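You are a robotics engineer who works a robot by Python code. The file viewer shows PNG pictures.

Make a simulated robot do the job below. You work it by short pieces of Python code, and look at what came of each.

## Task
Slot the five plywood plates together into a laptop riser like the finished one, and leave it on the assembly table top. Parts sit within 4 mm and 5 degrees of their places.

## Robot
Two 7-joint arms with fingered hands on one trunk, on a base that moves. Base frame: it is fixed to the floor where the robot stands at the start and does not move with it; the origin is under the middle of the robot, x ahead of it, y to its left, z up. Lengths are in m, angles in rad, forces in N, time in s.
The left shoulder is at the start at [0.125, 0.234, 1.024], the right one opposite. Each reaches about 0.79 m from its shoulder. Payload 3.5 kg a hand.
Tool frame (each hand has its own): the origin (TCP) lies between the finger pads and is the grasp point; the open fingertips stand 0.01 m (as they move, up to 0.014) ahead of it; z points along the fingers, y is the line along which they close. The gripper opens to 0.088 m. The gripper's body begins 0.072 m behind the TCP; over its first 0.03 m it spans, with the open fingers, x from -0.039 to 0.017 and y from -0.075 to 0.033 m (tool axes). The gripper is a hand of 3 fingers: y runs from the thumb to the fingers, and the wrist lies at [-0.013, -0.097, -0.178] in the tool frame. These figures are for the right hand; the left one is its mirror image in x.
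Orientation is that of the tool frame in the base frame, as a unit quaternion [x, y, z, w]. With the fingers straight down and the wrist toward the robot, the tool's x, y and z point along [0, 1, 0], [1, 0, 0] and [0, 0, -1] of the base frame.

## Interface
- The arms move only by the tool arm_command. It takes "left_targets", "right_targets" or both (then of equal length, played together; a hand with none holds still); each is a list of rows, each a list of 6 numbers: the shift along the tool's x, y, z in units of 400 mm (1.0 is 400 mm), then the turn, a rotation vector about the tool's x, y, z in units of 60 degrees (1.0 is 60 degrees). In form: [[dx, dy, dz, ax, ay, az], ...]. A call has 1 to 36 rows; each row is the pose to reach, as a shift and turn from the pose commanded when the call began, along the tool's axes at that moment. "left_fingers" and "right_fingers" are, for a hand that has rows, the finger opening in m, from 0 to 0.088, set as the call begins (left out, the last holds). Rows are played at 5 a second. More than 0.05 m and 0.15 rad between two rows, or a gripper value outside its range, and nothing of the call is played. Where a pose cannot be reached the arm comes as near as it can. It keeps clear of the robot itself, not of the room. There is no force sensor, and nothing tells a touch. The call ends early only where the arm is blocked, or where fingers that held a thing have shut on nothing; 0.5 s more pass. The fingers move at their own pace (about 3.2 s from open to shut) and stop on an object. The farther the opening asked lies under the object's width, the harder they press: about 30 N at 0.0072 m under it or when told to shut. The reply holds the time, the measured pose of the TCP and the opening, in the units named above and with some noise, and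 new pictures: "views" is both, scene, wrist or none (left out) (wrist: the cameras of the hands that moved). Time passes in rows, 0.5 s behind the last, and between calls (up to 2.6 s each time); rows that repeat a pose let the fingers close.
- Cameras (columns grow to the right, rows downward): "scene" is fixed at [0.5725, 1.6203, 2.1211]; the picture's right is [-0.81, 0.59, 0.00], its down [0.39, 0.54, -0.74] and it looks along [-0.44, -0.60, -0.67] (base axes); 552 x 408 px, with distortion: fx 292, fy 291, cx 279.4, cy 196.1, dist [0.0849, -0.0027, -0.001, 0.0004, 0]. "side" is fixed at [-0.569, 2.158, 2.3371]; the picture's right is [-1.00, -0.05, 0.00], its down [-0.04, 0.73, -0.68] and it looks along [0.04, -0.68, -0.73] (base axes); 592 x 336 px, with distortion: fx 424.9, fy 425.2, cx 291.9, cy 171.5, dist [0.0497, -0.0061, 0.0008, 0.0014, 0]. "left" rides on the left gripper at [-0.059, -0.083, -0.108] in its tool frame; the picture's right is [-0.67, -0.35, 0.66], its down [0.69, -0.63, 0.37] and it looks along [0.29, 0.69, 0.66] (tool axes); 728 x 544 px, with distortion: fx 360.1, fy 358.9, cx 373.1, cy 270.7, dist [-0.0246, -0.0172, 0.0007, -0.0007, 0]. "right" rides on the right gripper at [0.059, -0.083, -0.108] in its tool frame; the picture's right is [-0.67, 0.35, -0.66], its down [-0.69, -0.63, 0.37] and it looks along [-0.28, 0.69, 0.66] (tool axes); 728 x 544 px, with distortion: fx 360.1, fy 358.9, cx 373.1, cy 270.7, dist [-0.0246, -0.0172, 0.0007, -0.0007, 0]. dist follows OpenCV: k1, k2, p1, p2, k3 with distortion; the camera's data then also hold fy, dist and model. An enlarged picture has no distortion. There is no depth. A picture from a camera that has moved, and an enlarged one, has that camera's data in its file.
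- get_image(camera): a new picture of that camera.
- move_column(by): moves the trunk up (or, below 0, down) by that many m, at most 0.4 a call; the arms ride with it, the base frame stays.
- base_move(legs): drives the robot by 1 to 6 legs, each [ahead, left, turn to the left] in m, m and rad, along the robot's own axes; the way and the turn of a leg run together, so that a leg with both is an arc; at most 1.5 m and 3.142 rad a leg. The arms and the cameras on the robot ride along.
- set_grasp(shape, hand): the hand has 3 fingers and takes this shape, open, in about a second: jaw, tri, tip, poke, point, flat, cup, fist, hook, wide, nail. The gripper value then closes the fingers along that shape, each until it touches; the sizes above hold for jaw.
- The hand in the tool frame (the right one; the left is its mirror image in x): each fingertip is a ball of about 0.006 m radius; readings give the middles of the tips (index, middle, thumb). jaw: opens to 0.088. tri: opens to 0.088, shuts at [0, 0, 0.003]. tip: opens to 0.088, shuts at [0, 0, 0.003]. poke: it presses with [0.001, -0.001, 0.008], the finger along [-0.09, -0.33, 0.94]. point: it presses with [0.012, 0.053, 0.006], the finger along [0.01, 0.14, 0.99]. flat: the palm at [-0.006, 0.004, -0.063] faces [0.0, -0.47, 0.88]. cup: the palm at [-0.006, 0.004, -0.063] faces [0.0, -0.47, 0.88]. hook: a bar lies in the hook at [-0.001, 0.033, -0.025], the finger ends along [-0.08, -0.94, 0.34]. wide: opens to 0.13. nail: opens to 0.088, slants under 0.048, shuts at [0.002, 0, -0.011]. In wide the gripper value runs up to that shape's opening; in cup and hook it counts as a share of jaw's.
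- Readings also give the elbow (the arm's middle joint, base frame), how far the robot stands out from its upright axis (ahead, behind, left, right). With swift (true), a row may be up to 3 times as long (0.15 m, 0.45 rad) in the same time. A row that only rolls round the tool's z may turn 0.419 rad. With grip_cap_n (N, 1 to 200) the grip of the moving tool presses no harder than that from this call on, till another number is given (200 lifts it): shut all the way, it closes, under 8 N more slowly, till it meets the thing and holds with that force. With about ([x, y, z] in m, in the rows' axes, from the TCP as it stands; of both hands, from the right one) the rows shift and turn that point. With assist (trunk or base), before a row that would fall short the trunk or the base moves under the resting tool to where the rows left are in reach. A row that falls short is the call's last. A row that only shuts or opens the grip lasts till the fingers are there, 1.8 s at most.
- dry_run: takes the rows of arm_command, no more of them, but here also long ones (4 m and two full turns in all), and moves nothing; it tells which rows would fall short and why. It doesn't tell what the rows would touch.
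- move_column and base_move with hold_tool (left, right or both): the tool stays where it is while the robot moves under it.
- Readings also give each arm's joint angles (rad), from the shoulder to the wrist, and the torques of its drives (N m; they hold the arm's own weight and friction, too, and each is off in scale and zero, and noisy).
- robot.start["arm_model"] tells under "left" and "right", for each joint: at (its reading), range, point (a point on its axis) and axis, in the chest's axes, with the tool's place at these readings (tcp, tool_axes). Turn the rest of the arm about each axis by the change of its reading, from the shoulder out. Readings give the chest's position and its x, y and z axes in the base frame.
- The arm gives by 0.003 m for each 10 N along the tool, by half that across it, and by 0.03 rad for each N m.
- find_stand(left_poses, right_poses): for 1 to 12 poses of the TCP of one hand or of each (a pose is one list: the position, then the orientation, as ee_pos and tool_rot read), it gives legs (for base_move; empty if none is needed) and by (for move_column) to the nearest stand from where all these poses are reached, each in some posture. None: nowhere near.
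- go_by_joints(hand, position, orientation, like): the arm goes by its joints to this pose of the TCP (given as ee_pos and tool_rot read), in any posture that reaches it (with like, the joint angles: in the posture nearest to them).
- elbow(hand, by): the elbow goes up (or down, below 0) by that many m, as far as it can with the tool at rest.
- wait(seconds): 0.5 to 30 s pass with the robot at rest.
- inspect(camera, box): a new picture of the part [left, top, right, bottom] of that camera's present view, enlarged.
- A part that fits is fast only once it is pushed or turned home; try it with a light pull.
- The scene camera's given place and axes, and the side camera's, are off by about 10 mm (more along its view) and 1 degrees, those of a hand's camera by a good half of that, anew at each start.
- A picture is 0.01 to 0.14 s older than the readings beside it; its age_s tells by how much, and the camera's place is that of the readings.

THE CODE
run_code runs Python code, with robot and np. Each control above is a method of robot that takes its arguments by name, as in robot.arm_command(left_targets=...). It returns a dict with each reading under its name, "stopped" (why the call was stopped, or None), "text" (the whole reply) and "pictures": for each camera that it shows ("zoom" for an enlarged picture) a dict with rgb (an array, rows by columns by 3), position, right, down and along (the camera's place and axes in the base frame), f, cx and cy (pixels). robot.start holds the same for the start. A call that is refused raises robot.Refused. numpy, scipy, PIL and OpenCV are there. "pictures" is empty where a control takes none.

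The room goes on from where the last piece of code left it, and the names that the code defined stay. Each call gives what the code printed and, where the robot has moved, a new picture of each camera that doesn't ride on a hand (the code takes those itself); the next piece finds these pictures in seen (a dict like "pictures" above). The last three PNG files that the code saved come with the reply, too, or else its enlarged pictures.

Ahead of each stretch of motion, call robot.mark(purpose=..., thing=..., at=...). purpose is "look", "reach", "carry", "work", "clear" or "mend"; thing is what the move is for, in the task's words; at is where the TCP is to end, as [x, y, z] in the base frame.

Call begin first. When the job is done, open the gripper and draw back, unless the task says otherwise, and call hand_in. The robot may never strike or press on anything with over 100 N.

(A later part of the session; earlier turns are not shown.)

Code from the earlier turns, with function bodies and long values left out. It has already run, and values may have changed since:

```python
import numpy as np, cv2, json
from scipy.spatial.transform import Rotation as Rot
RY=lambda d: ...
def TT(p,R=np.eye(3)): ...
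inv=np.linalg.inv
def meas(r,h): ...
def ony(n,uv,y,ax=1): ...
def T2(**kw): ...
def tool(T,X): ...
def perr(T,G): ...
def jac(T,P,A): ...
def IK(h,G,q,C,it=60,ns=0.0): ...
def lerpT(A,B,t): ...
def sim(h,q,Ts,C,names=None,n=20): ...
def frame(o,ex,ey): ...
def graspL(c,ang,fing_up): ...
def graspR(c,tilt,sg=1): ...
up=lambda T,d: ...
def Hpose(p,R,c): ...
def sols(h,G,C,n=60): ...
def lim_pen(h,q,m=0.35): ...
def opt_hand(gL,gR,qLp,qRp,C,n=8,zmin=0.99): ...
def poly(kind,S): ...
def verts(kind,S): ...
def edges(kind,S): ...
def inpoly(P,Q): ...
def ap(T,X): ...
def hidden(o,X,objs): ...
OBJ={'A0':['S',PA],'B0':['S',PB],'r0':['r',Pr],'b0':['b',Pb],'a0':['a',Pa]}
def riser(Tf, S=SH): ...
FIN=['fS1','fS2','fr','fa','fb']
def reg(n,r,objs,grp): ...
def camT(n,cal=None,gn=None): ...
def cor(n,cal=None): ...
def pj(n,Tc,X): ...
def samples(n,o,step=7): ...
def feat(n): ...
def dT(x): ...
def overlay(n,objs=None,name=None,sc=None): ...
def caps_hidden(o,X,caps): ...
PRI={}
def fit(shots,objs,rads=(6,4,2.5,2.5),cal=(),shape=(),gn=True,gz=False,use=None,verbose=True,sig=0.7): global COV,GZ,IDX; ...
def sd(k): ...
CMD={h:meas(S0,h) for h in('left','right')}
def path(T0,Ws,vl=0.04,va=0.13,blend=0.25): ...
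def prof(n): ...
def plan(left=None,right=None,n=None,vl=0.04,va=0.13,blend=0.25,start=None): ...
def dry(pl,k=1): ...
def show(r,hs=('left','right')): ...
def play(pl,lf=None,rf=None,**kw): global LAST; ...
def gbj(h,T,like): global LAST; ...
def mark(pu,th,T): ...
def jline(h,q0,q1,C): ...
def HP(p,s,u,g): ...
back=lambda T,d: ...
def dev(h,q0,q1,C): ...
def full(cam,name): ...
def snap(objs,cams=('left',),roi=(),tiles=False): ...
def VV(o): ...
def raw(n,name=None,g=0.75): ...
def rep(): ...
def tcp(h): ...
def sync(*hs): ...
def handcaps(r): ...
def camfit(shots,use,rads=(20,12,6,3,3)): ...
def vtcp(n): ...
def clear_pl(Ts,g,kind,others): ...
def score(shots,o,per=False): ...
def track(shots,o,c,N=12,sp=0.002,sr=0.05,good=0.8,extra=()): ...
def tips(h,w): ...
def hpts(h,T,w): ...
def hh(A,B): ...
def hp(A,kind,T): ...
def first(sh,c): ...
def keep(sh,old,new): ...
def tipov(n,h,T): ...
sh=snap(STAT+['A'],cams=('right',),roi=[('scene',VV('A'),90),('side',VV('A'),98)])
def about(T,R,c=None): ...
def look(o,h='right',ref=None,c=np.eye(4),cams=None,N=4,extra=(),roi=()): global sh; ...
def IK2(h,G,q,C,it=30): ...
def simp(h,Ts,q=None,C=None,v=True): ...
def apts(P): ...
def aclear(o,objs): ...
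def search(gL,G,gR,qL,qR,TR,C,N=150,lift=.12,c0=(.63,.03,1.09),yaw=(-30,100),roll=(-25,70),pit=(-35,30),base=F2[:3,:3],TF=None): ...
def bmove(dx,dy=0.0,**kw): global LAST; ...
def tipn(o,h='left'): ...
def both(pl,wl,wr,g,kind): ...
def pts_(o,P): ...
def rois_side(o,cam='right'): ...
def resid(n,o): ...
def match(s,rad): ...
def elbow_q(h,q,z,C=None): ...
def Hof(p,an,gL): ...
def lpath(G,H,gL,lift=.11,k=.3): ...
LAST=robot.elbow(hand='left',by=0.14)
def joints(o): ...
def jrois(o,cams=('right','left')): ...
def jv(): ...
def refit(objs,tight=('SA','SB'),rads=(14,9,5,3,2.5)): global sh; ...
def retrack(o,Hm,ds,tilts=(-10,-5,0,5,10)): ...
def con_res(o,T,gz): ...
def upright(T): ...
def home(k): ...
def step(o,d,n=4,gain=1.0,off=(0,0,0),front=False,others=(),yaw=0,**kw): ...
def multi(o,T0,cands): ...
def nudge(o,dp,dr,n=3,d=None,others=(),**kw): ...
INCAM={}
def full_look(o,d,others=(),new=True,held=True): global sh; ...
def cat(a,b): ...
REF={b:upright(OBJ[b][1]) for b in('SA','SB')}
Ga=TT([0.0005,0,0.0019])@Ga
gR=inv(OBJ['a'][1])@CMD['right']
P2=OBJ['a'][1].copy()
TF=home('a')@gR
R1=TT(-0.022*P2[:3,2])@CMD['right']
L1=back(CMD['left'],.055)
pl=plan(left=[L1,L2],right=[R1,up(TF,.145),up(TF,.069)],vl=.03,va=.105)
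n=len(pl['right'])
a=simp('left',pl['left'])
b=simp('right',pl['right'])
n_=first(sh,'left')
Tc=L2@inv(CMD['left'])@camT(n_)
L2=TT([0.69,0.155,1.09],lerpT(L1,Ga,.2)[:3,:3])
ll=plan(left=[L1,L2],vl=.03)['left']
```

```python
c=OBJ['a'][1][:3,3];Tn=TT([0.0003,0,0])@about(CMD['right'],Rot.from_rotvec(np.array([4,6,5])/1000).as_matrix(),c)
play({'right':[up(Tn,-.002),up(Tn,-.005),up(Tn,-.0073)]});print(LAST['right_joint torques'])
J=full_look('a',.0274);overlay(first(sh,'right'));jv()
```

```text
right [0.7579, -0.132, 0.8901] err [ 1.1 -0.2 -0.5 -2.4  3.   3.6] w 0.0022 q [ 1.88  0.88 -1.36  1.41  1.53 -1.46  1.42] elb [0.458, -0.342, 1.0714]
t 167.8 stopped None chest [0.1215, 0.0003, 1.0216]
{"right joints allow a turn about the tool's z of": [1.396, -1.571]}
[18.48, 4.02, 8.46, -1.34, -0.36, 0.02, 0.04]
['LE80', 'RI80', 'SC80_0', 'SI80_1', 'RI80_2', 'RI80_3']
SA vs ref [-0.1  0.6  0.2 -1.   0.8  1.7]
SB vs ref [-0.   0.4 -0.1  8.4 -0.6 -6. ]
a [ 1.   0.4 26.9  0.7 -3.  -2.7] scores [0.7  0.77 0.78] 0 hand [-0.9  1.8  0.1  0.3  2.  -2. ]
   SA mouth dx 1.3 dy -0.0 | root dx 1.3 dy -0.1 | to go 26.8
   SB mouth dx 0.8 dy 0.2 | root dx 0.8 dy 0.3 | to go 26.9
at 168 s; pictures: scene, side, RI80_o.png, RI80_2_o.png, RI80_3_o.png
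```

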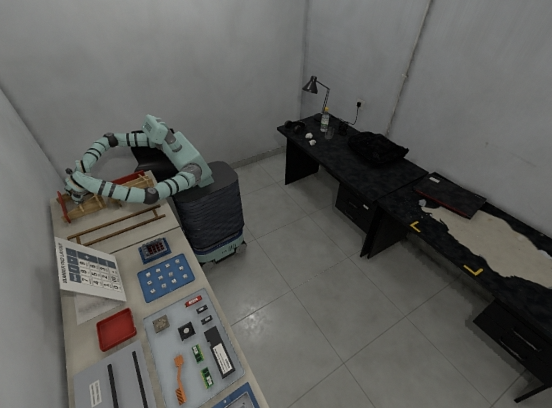

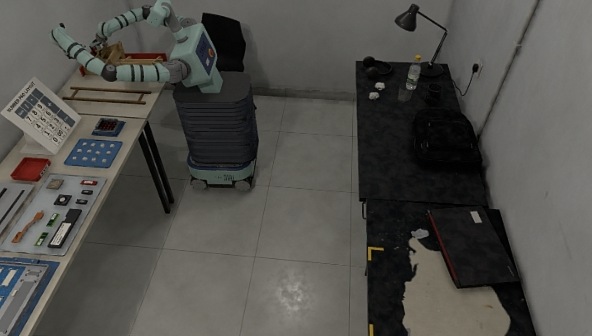

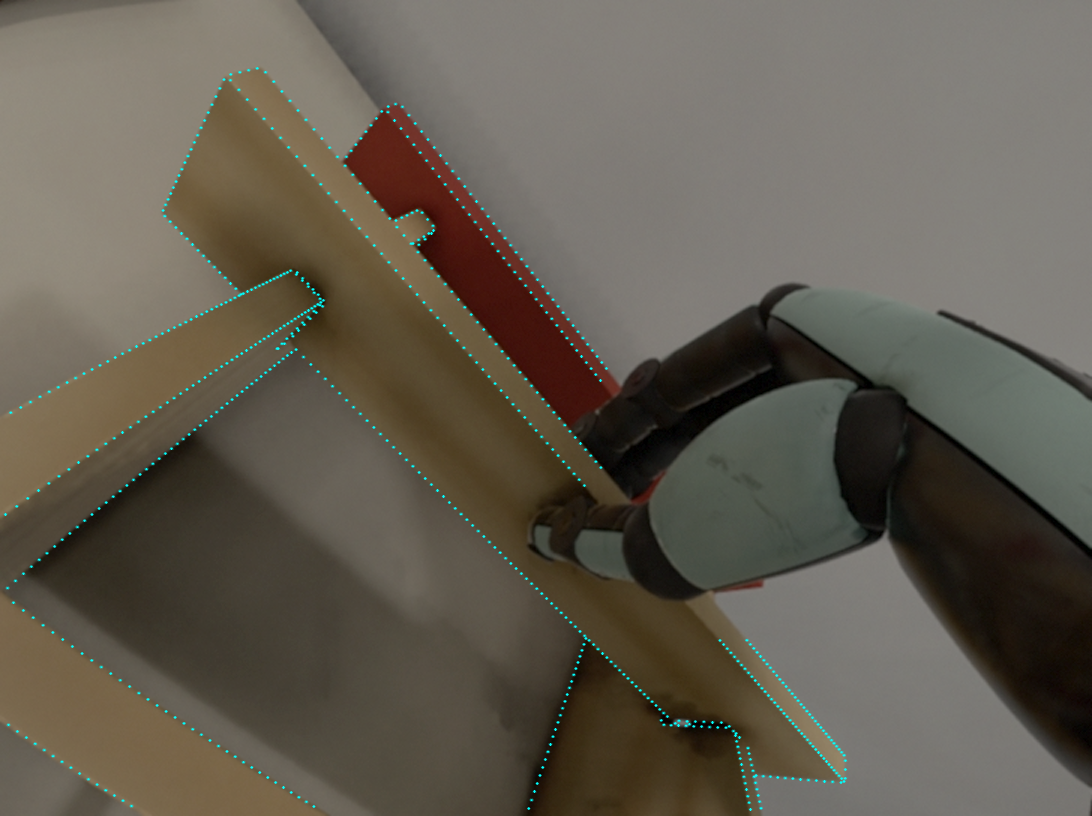

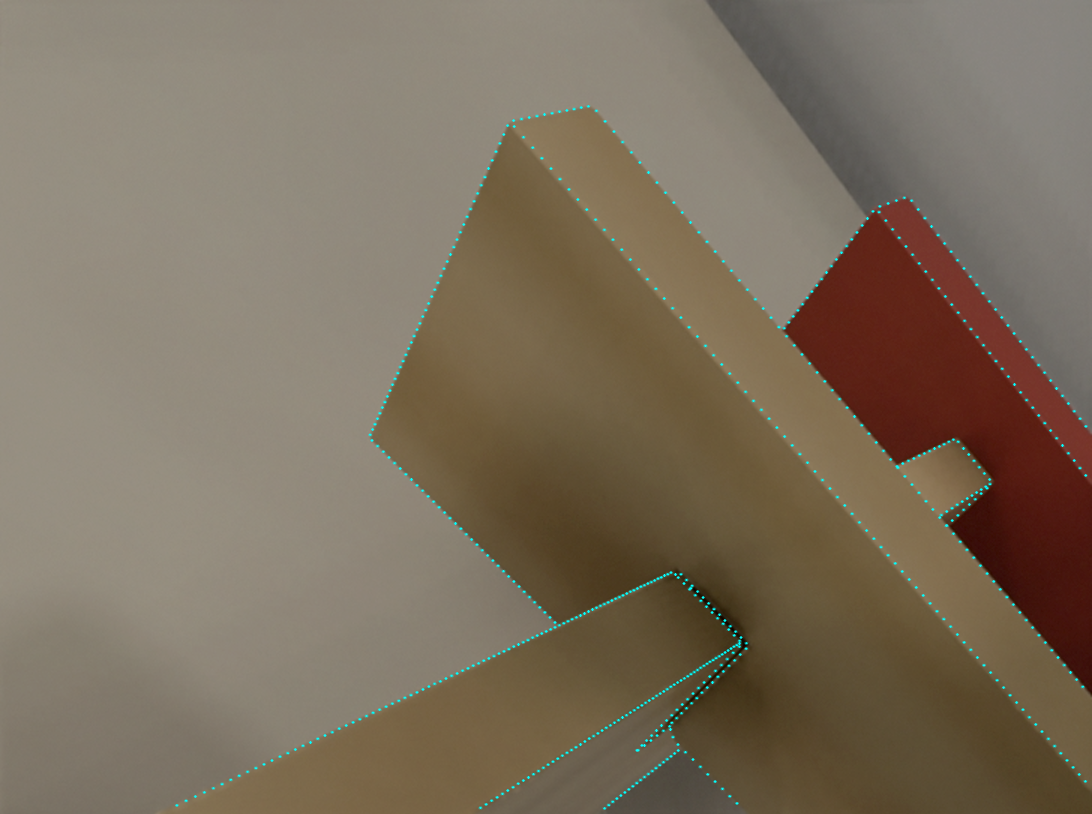

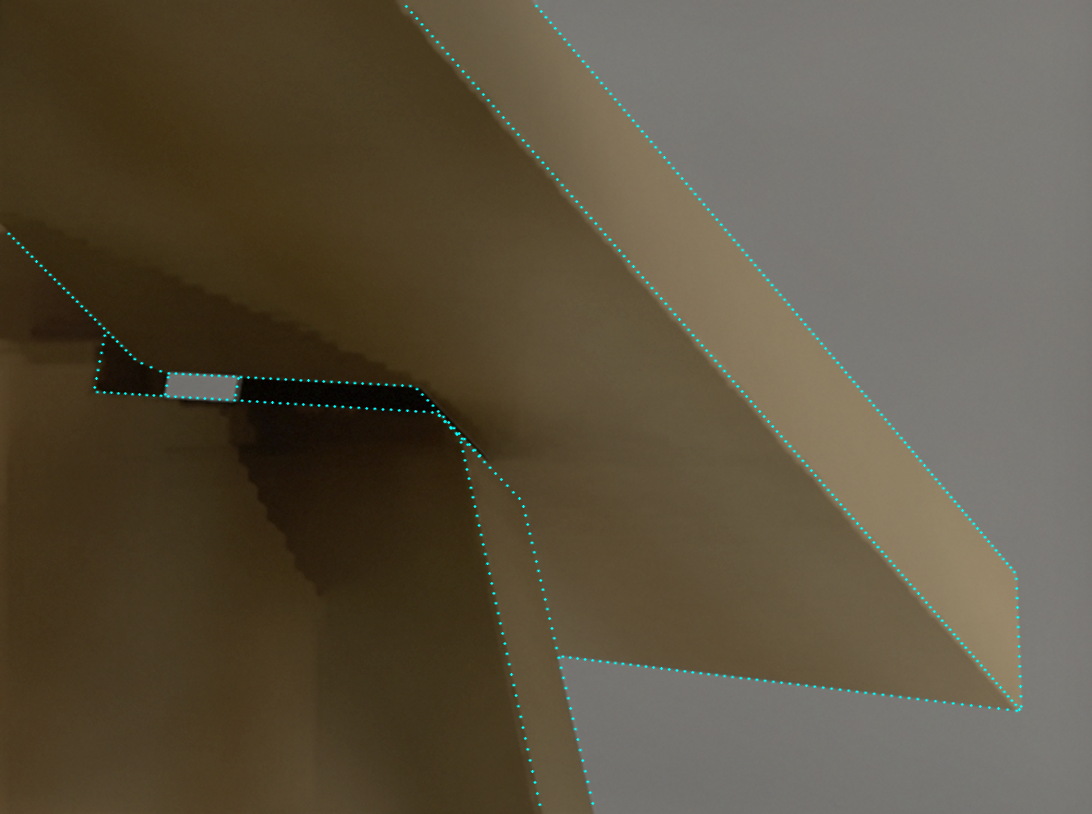

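```python
c=OBJ['a'][1][:3,3];Tn=TT([-0.0013,0,0])@about(CMD['right'],Rot.from_rotvec(np.array([0,0,2])/1000).as_matrix(),c)
play({'right':[Tn,up(Tn,-.001),up(Tn,-.0045),up(Tn,-.0085)]});print(LAST['right_joint torques'])
J=full_look('a',.0185);overlay(first(sh,'right'));jv()
```

```text
right [0.7574, -0.132, 0.8827] err [ 1.9 -0.2  0.6 -2.4  3.   1.6] w 0.0022 q [ 1.86  0.88 -1.36  1.42  1.51 -1.45  1.43] elb [0.4567, -0.3453, 1.0631]
t 169.0 stopped None chest [0.1215, 0.0004, 1.0216]
{"right joints allow a turn about the tool's z of": [1.396, -1.571]}
[17.65, 3.73, 8.31, -1.46, -0.4, 0.03, 0.1]
['LE81', 'RI81', 'SC81_0', 'SI81_1', 'RI81_2', 'RI81_3']
SA vs ref [-0.1  0.5  0.2 -1.5  0.5  1.8]
SB vs ref [ 0.4  0.8  0.1 13.7 -0.6 -7.3]
a [-0.3  0.  19.3  2.  -3.7  1.1] scores [0.69 0.78 0.84] 7 hand [-0.8  1.5  1.  -0.3  2.1 -2.7]
   SA mouth dx -0.2 dy -0.2 | root dx -0.3 dy -0.3 | to go 19.3
   SB mouth dx -0.4 dy -0.3 | root dx -0.5 dy -0.1 | to go 19.1
at 169 s; pictures: scene, side, RI81_o.png, RI81_2_o.png, RI81_3_o.png
```

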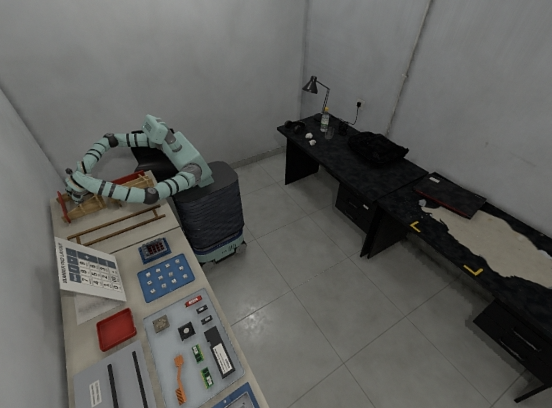

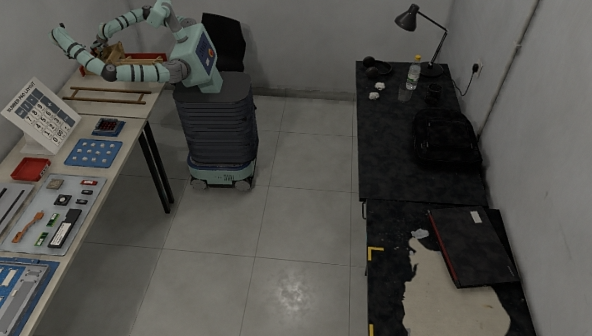

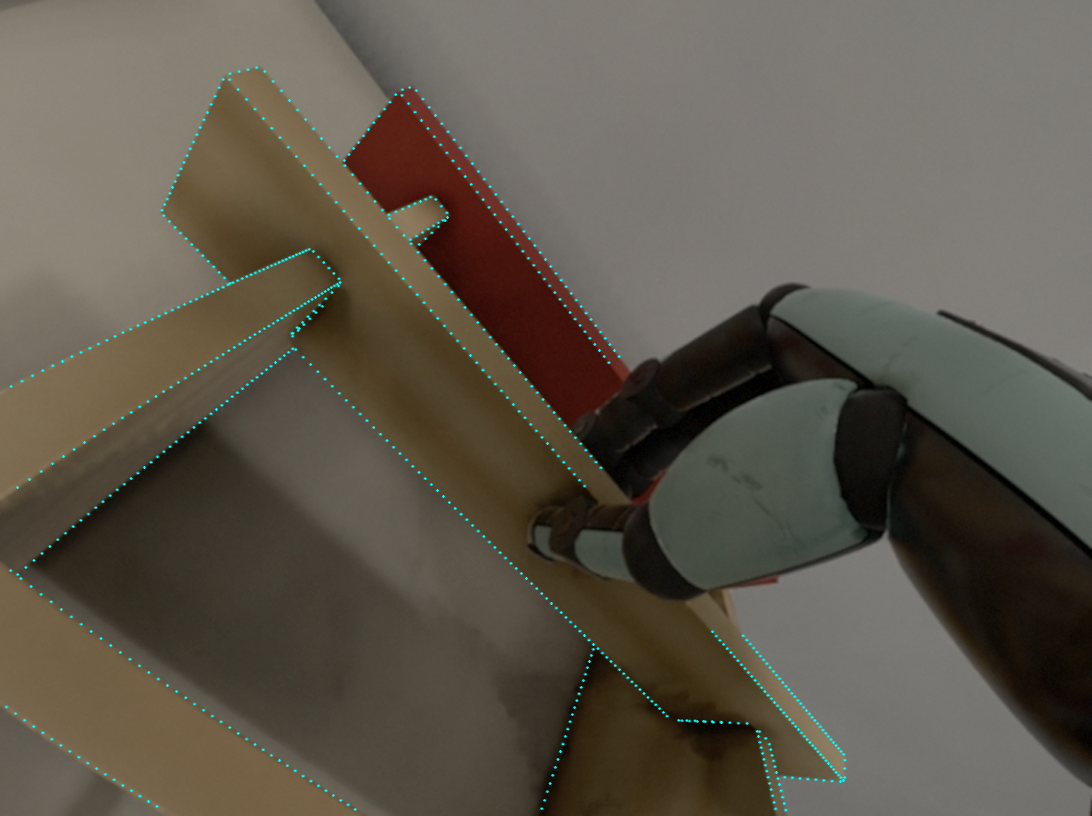

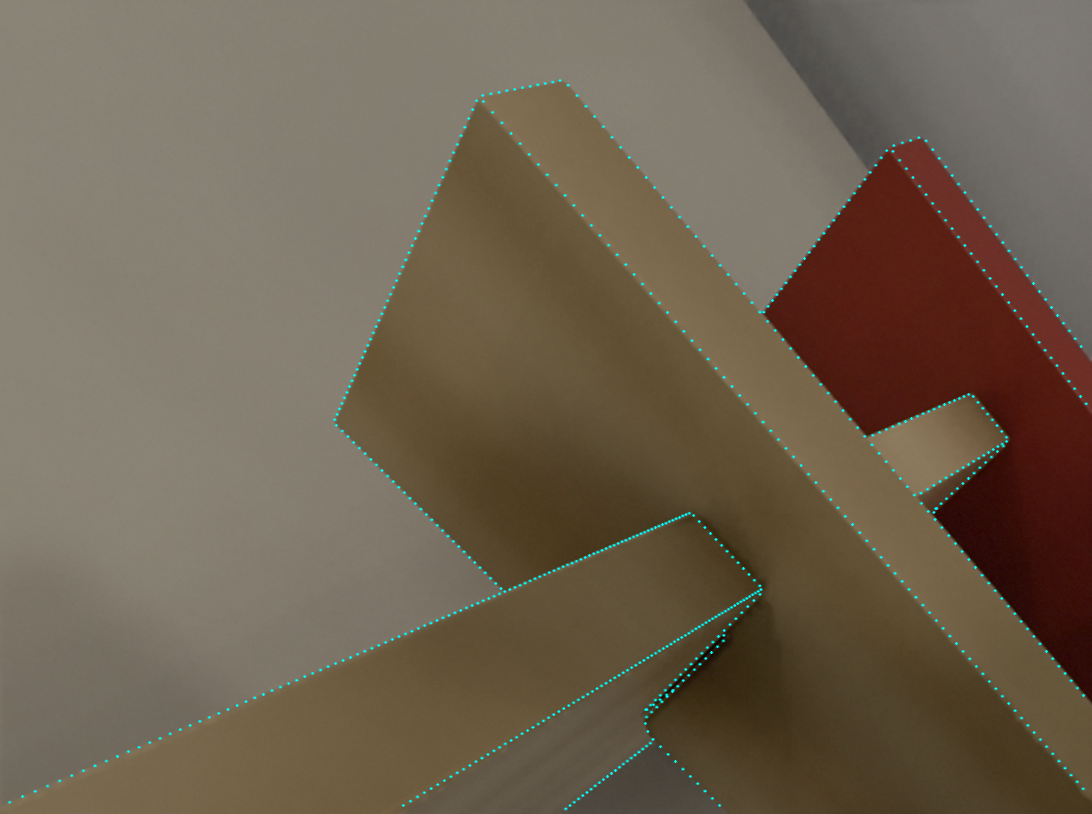

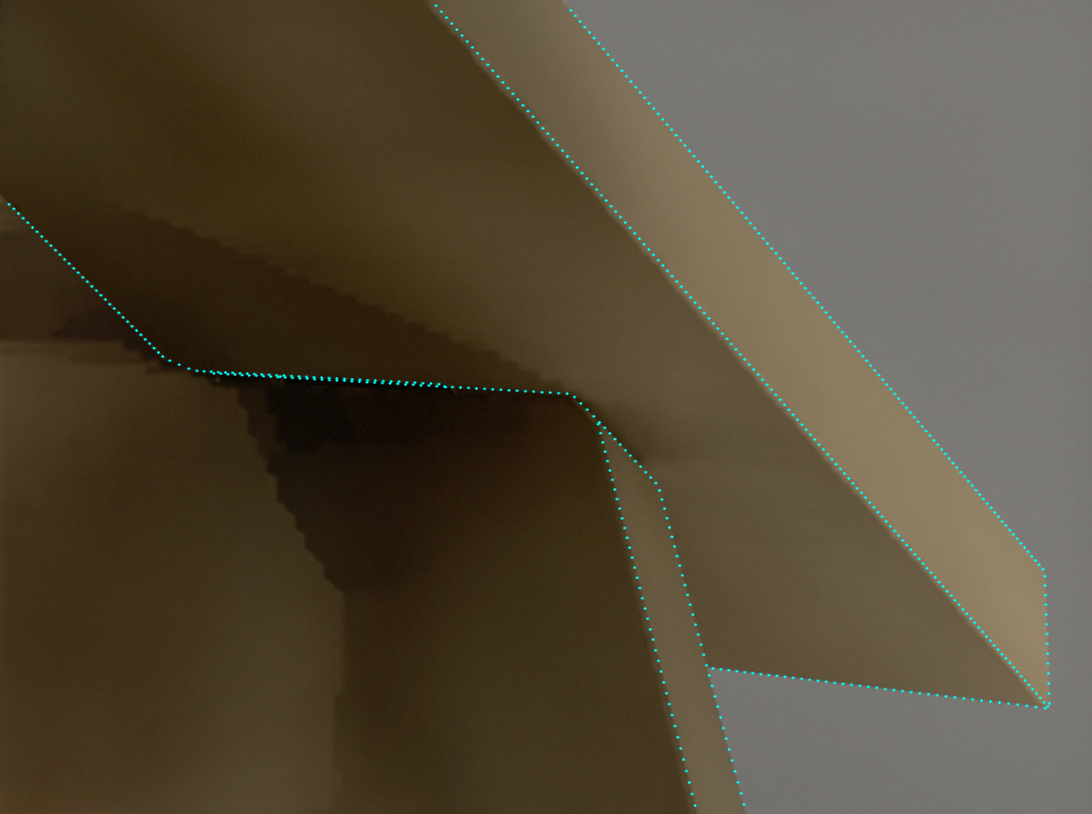

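```python
mark('work','narrow middle plywood plate',up(CMD['right'],-.0213))
J=nudge('a',(0.3,0.1,-21.3),(0,0,0),n=5,d=0);jv()
```

```text
right [0.7569, -0.1314, 0.8625] err [ 1.1  0.3  1.7 -2.4  0.2  1.8] w 0.0022 q [ 1.83  0.87 -1.37  1.42  1.47 -1.42  1.44] elb [0.4596, -0.3461, 1.0564]
t 170.1 stopped None chest [0.1209, 0.0003, 1.0218]
{"right joints allow a turn about the tool's z of": [1.396, -1.571]}
[14.85, 2.73, 6.54, -0.99, 0.01, 0.05, -0.01] [[5.5, 6.8, 3.4], [-9.4, 6.7, 3.7], [-0.4, -9.0, 3.5]]
['LE82', 'RI82', 'SC82_0', 'SI82_1', 'RI82_2', 'RI82_3']
SA vs ref [-0.2  0.4  0.2 -1.8  0.2  3.3]
SB vs ref [  0.1  -1.    0.1 -19.6  -0.6   0.2]
a [-0.   0.3 -0.2  0.4 -7.1  2.3] scores [0.75 0.75 0.59] 7 hand [-0.8  1.8  2.4 -0.6 -1.1 -2.6]
   SA mouth dx 0.1 dy 0.1 | root dx -0.0 dy 0.1 | to go -0.4
   SB mouth dx 0.2 dy 0.5 | root dx 0.1 dy 0.0 | to go -0.4
at 170 s; pictures: scene, side, RI82_o.png, RI82_2_o.png, RI82_3_o.png
```

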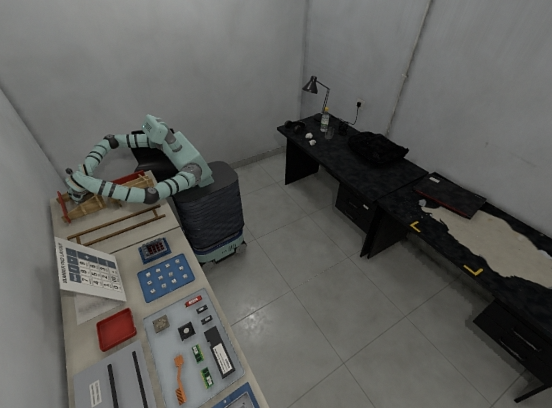

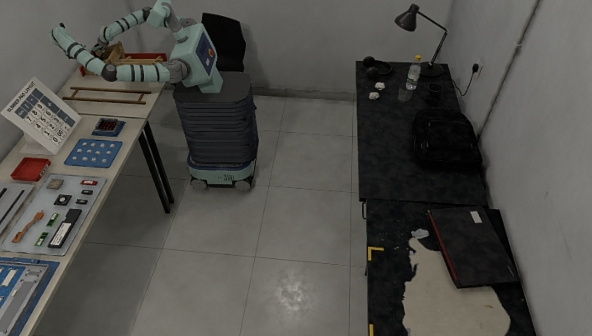

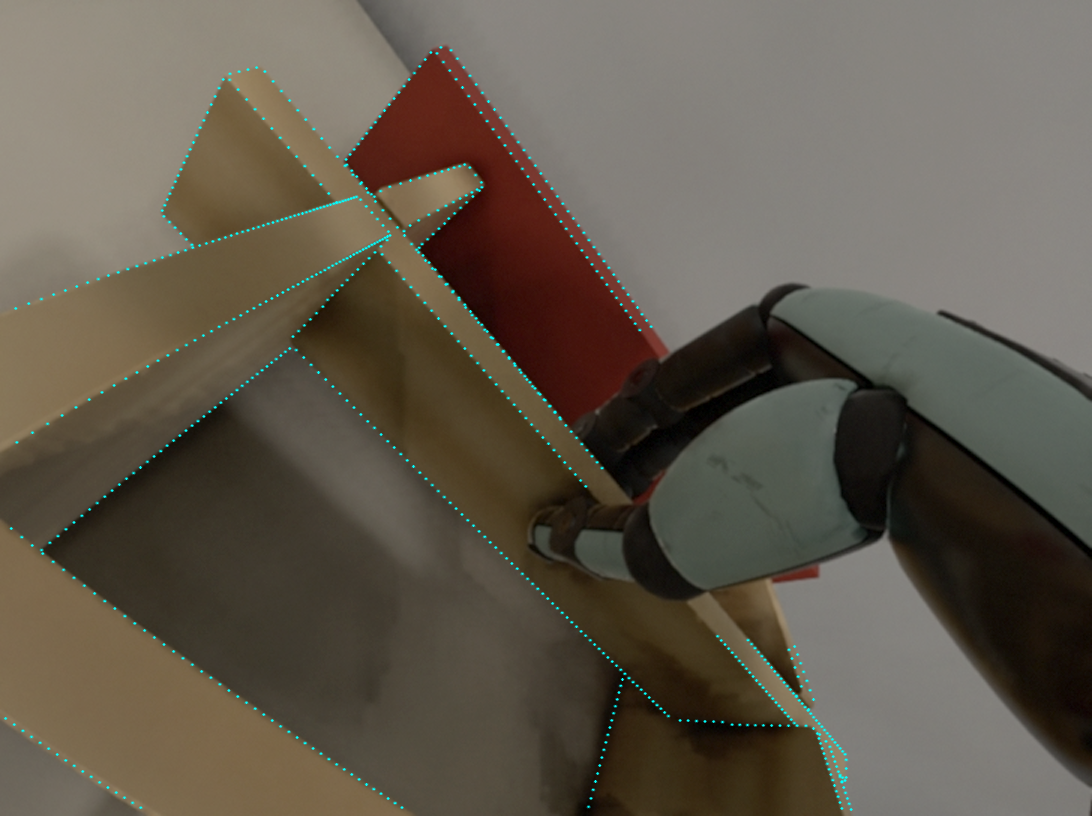

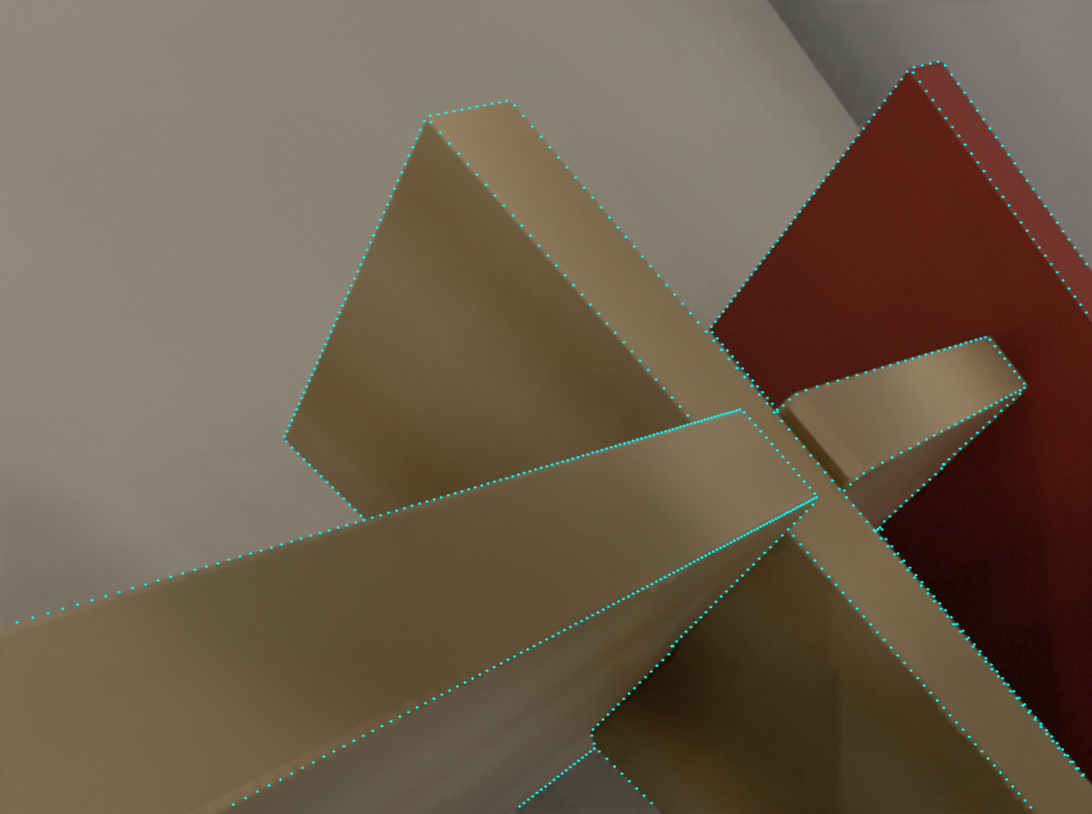

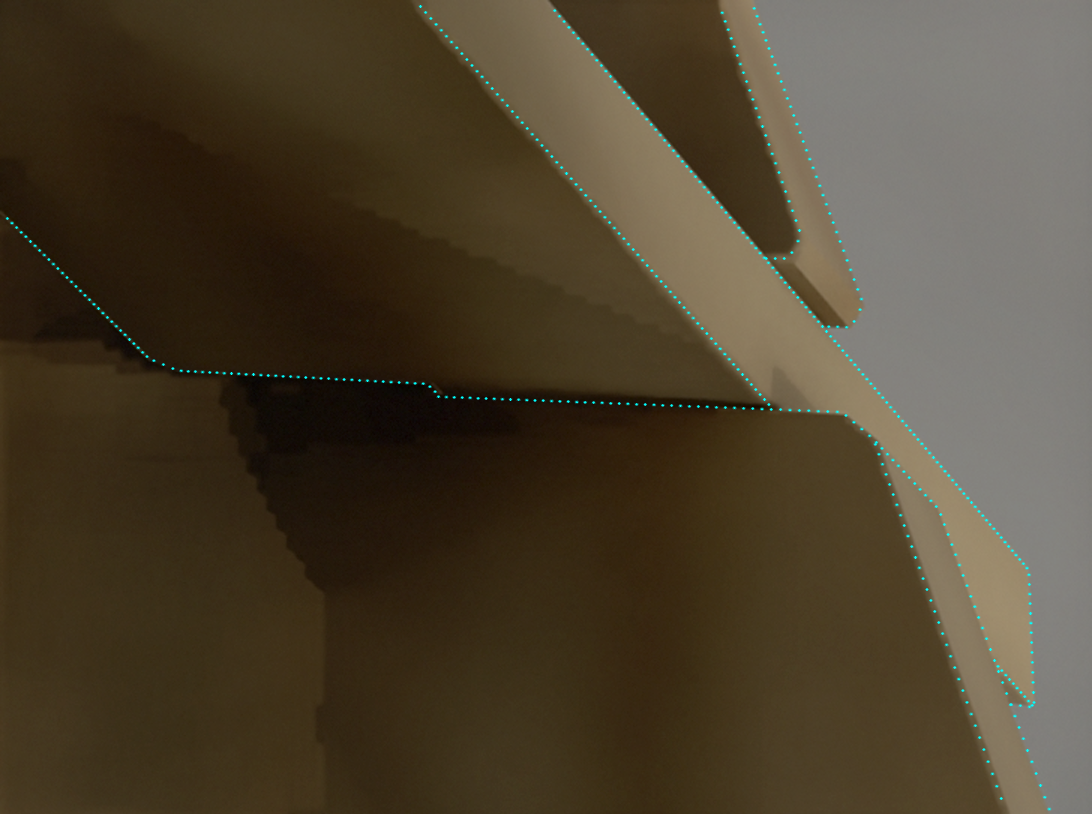

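```python
T0=CMD['right'].copy();TE=TT([-0.085,0,0.2])@T0
mark('clear','narrow middle plywood plate',TE)
play({'right':[T0]},rf=0.034)
print(LAST['right_fingertips'])
pl=plan(right=[up(T0,.10),TE],vl=.035);simp('right',pl['right'])
print([min(int(1000*hp(hpts('right',T,0.034),*OBJ[b])) for b in ['SA','SB','r','b']) for T in pl['right']])
dry(pl)
gap=LAST['right_fingertips'][0][1]-LAST['right_fingertips'][2][1];assert gap>0.03
play(pl)
```

```text
right [0.7562, -0.1324, 0.86] err [ 0.4 -0.7 -0.8 -2.4  3.   1.6] w 0.0328 q [ 1.82  0.87 -1.37  1.43  1.46 -1.42  1.44] elb [0.4605, -0.3487, 1.0573]
t 171.6 stopped None chest [0.1214, 0.0003, 1.0216]
{"right joints allow a turn about the tool's z of": [1.396, -1.571]}
[[0.0051, 0.0224, 0.0034], [-0.0087, 0.0231, 0.0029], [-0.0003, -0.0236, 0.0022]]
r 9 [ 2.2   1.05 -1.31  1.6   1.96 -1.83  1.58] {'err': 0.0, 'step': 0.077, 'ez': 1.057, 'wz': 1.047, 'marg': 0.767, 'q6': 1.417} [ 0.42 -0.36  1.16] [ 0.57 -0.13  1.24]
[33, 45, 50, 60, 75, 94, 118, 136, 142]
dry 9 every row is in reach
right [0.6709, -0.1316, 1.0593] err [ 0.1  0.1 -1.5 -2.4  3.   1.6] w 0.0332 q [ 2.19  1.05 -1.29  1.61  1.96 -1.85  1.59] elb [0.4182, -0.3642, 1.161]
t 173.8 stopped None chest [0.1212, 0.0003, 1.0216]
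{"right joints allow a turn about the tool's z of": [1.396, -1.745]}
at 174 s; pictures: scene, side
```

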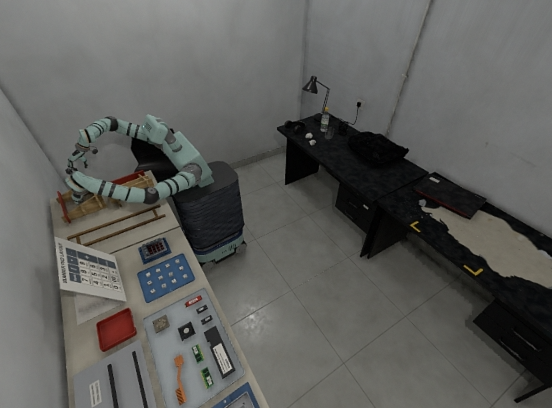

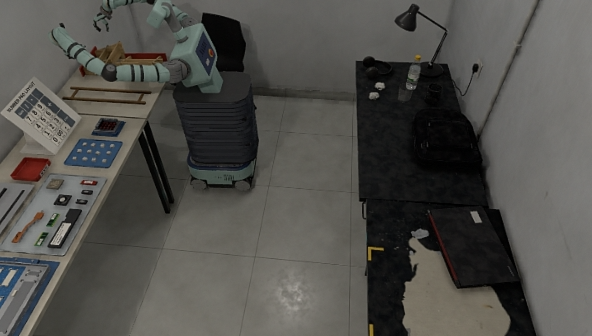

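```python
MINE=['SA','SB','r','a','b']
for S_ in('SA','SB'): OBJ[S_][1]=REF[S_].copy()
X=np.concatenate([VV(o) for o in MINE]);XF=np.concatenate([VV(o) for o in FIN])
sh=snap(MINE+FIN,cams=('right','left'),roi=[('scene',X,80),('side',X,80),('right',X,125),('left',X,125),('left',np.r_[X,XF],125)])
fit(sh,[],rads=(12,9,7,4,2.5),use=MINE+FIN,verbose=False)
for b in MINE: PRI[b]=(OBJ[b][1].copy(),0.004,0.08)
fit(sh,MINE,rads=(10,8,6,4,3,2.5),verbose=False)
for b in MINE: del PRI[b]
print({b:round(score(sh,b),2) for b in MINE+FIN})
for o in 'rab':
    Hm=home(o)
    if OBJ[o][1][1,0]<0: Hm=Hm@TT([0,0,0],RY(180))
    e=perr(Hm,OBJ[o][1]);print(o,'mm',(e[:3]*1000).round(1),'deg',np.degrees(e[3:]).round(2),'z',OBJ[o][1][2,3].round(4),'model z',OBJ['f'+o][1][2,3].round(4));joints(o)
print('side plates rel',(inv(OBJ['SA'][1])@OBJ['SB'][1]).round(4))
print('model side plates rel',(inv(OBJ['fS1'][1])@OBJ['fS2'][1]).round(4))
overlay(sh[-3]);raw(sh[-2]);raw(sh[-1])
```

```text
['LE83', 'RI83', 'SC83_0', 'SI83_1', 'RI83_2', 'LE83_3', 'LE83_4']
{'SA': 0.83, 'SB': 0.81, 'r': 0.87, 'a': 0.91, 'b': 0.91, 'fS1': 0.84, 'fS2': 0.84, 'fr': 0.9, 'fa': 0.95, 'fb': 0.89}
r mm [ 0.3 -0.4 -0.4] deg [ 0.03 -0.28  0.05] z 0.837 model z 0.8377
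   SA mouth dx 0.3 dy -0.3 | root dx 0.2 dy -0.3 | to go -0.3
   SB mouth dx 0.5 dy -0.5 | root dx 0.4 dy -0.6 | to go -0.4
a mm [-0.1  0.1 -0.5] deg [-0.01  0.   -0.03] z 0.8533 model z 0.8537
   SA mouth dx -0.0 dy -0.0 | root dx -0.0 dy -0.0 | to go -0.4
   SB mouth dx -0.1 dy 0.1 | root dx -0.1 dy -0.0 | to go -0.3
b mm [-0.1  0.1 -0.1] deg [ 0.03 -0.03  0.07] z 0.8718 model z 0.8723
   SA mouth dx -0.2 dy -0.2 | root dx -0.2 dy -0.2 | to go 0.0
   SB mouth dx 0.1 dy 0.3 | root dx 0.1 dy 0.1 | to go -0.0
side plates rel [[ 1.      0.0003  0.0047  0.0017]
 [-0.0003  1.     -0.0048  0.    ]
 [-0.0047  0.0048  1.     -0.1895]
 [ 0.      0.      0.      1.    ]]
model side plates rel [[ 1.      0.0001 -0.     -0.    ]
 [-0.0001  1.      0.0002 -0.0001]
 [ 0.     -0.0002  1.     -0.1898]
 [ 0.      0.      0.      1.    ]]
at 174 s; pictures: RI83_2_o.png, LE83_3.png, LE83_4.png
```

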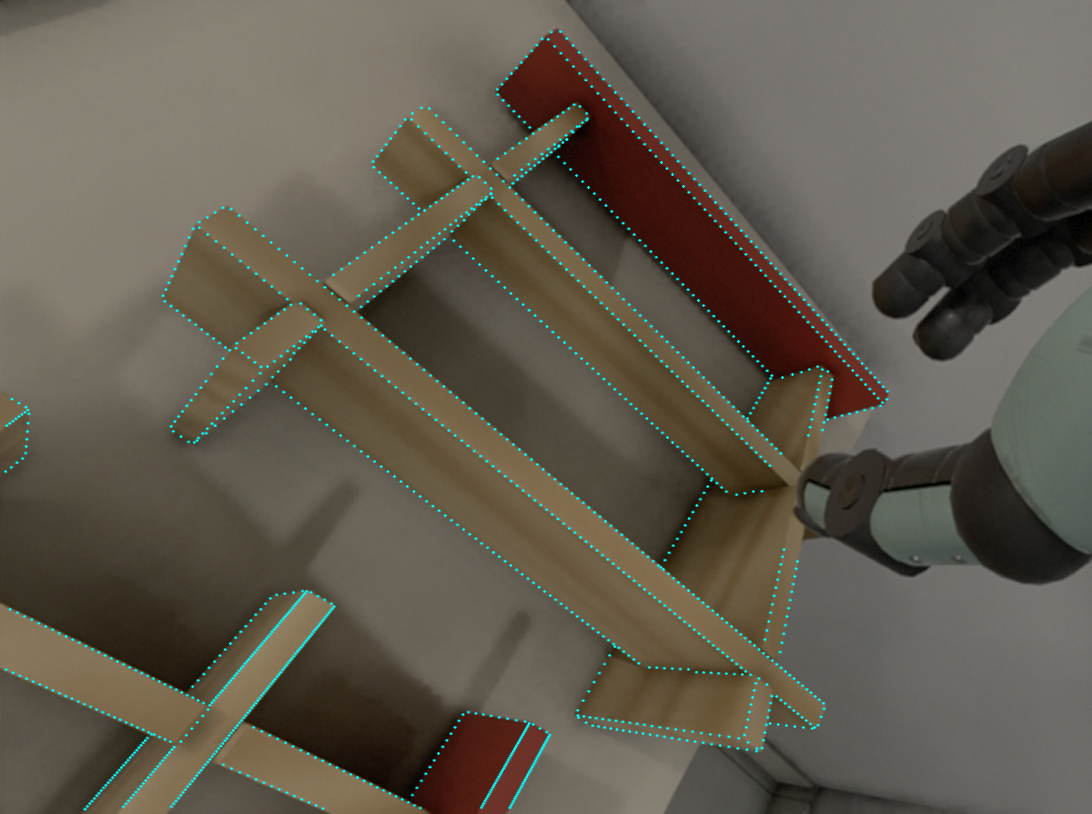

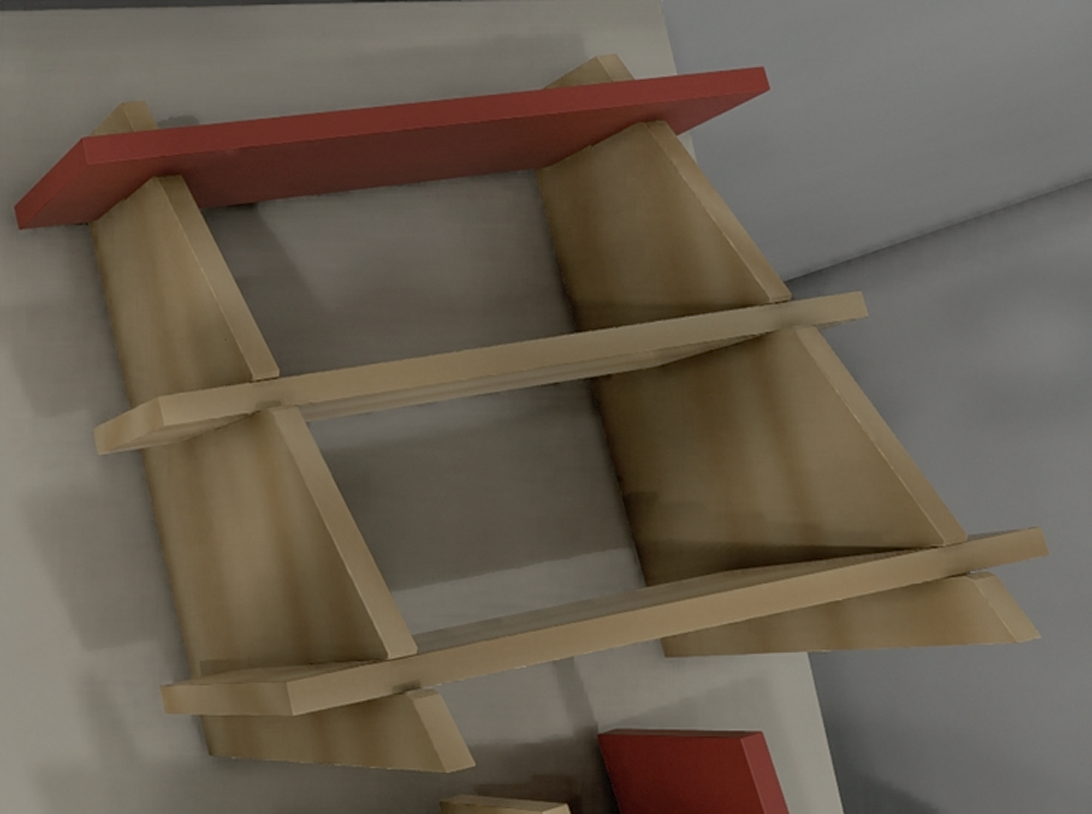

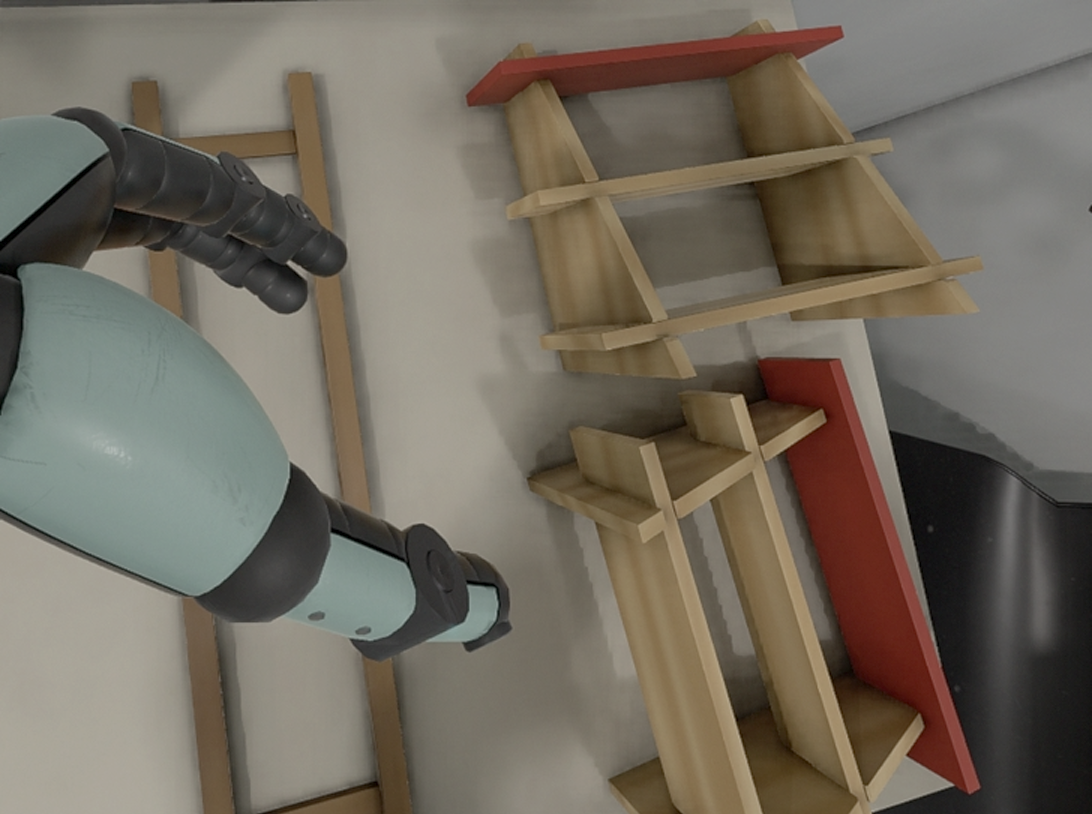

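Request:
hand_in()

```text
Handed in.
```

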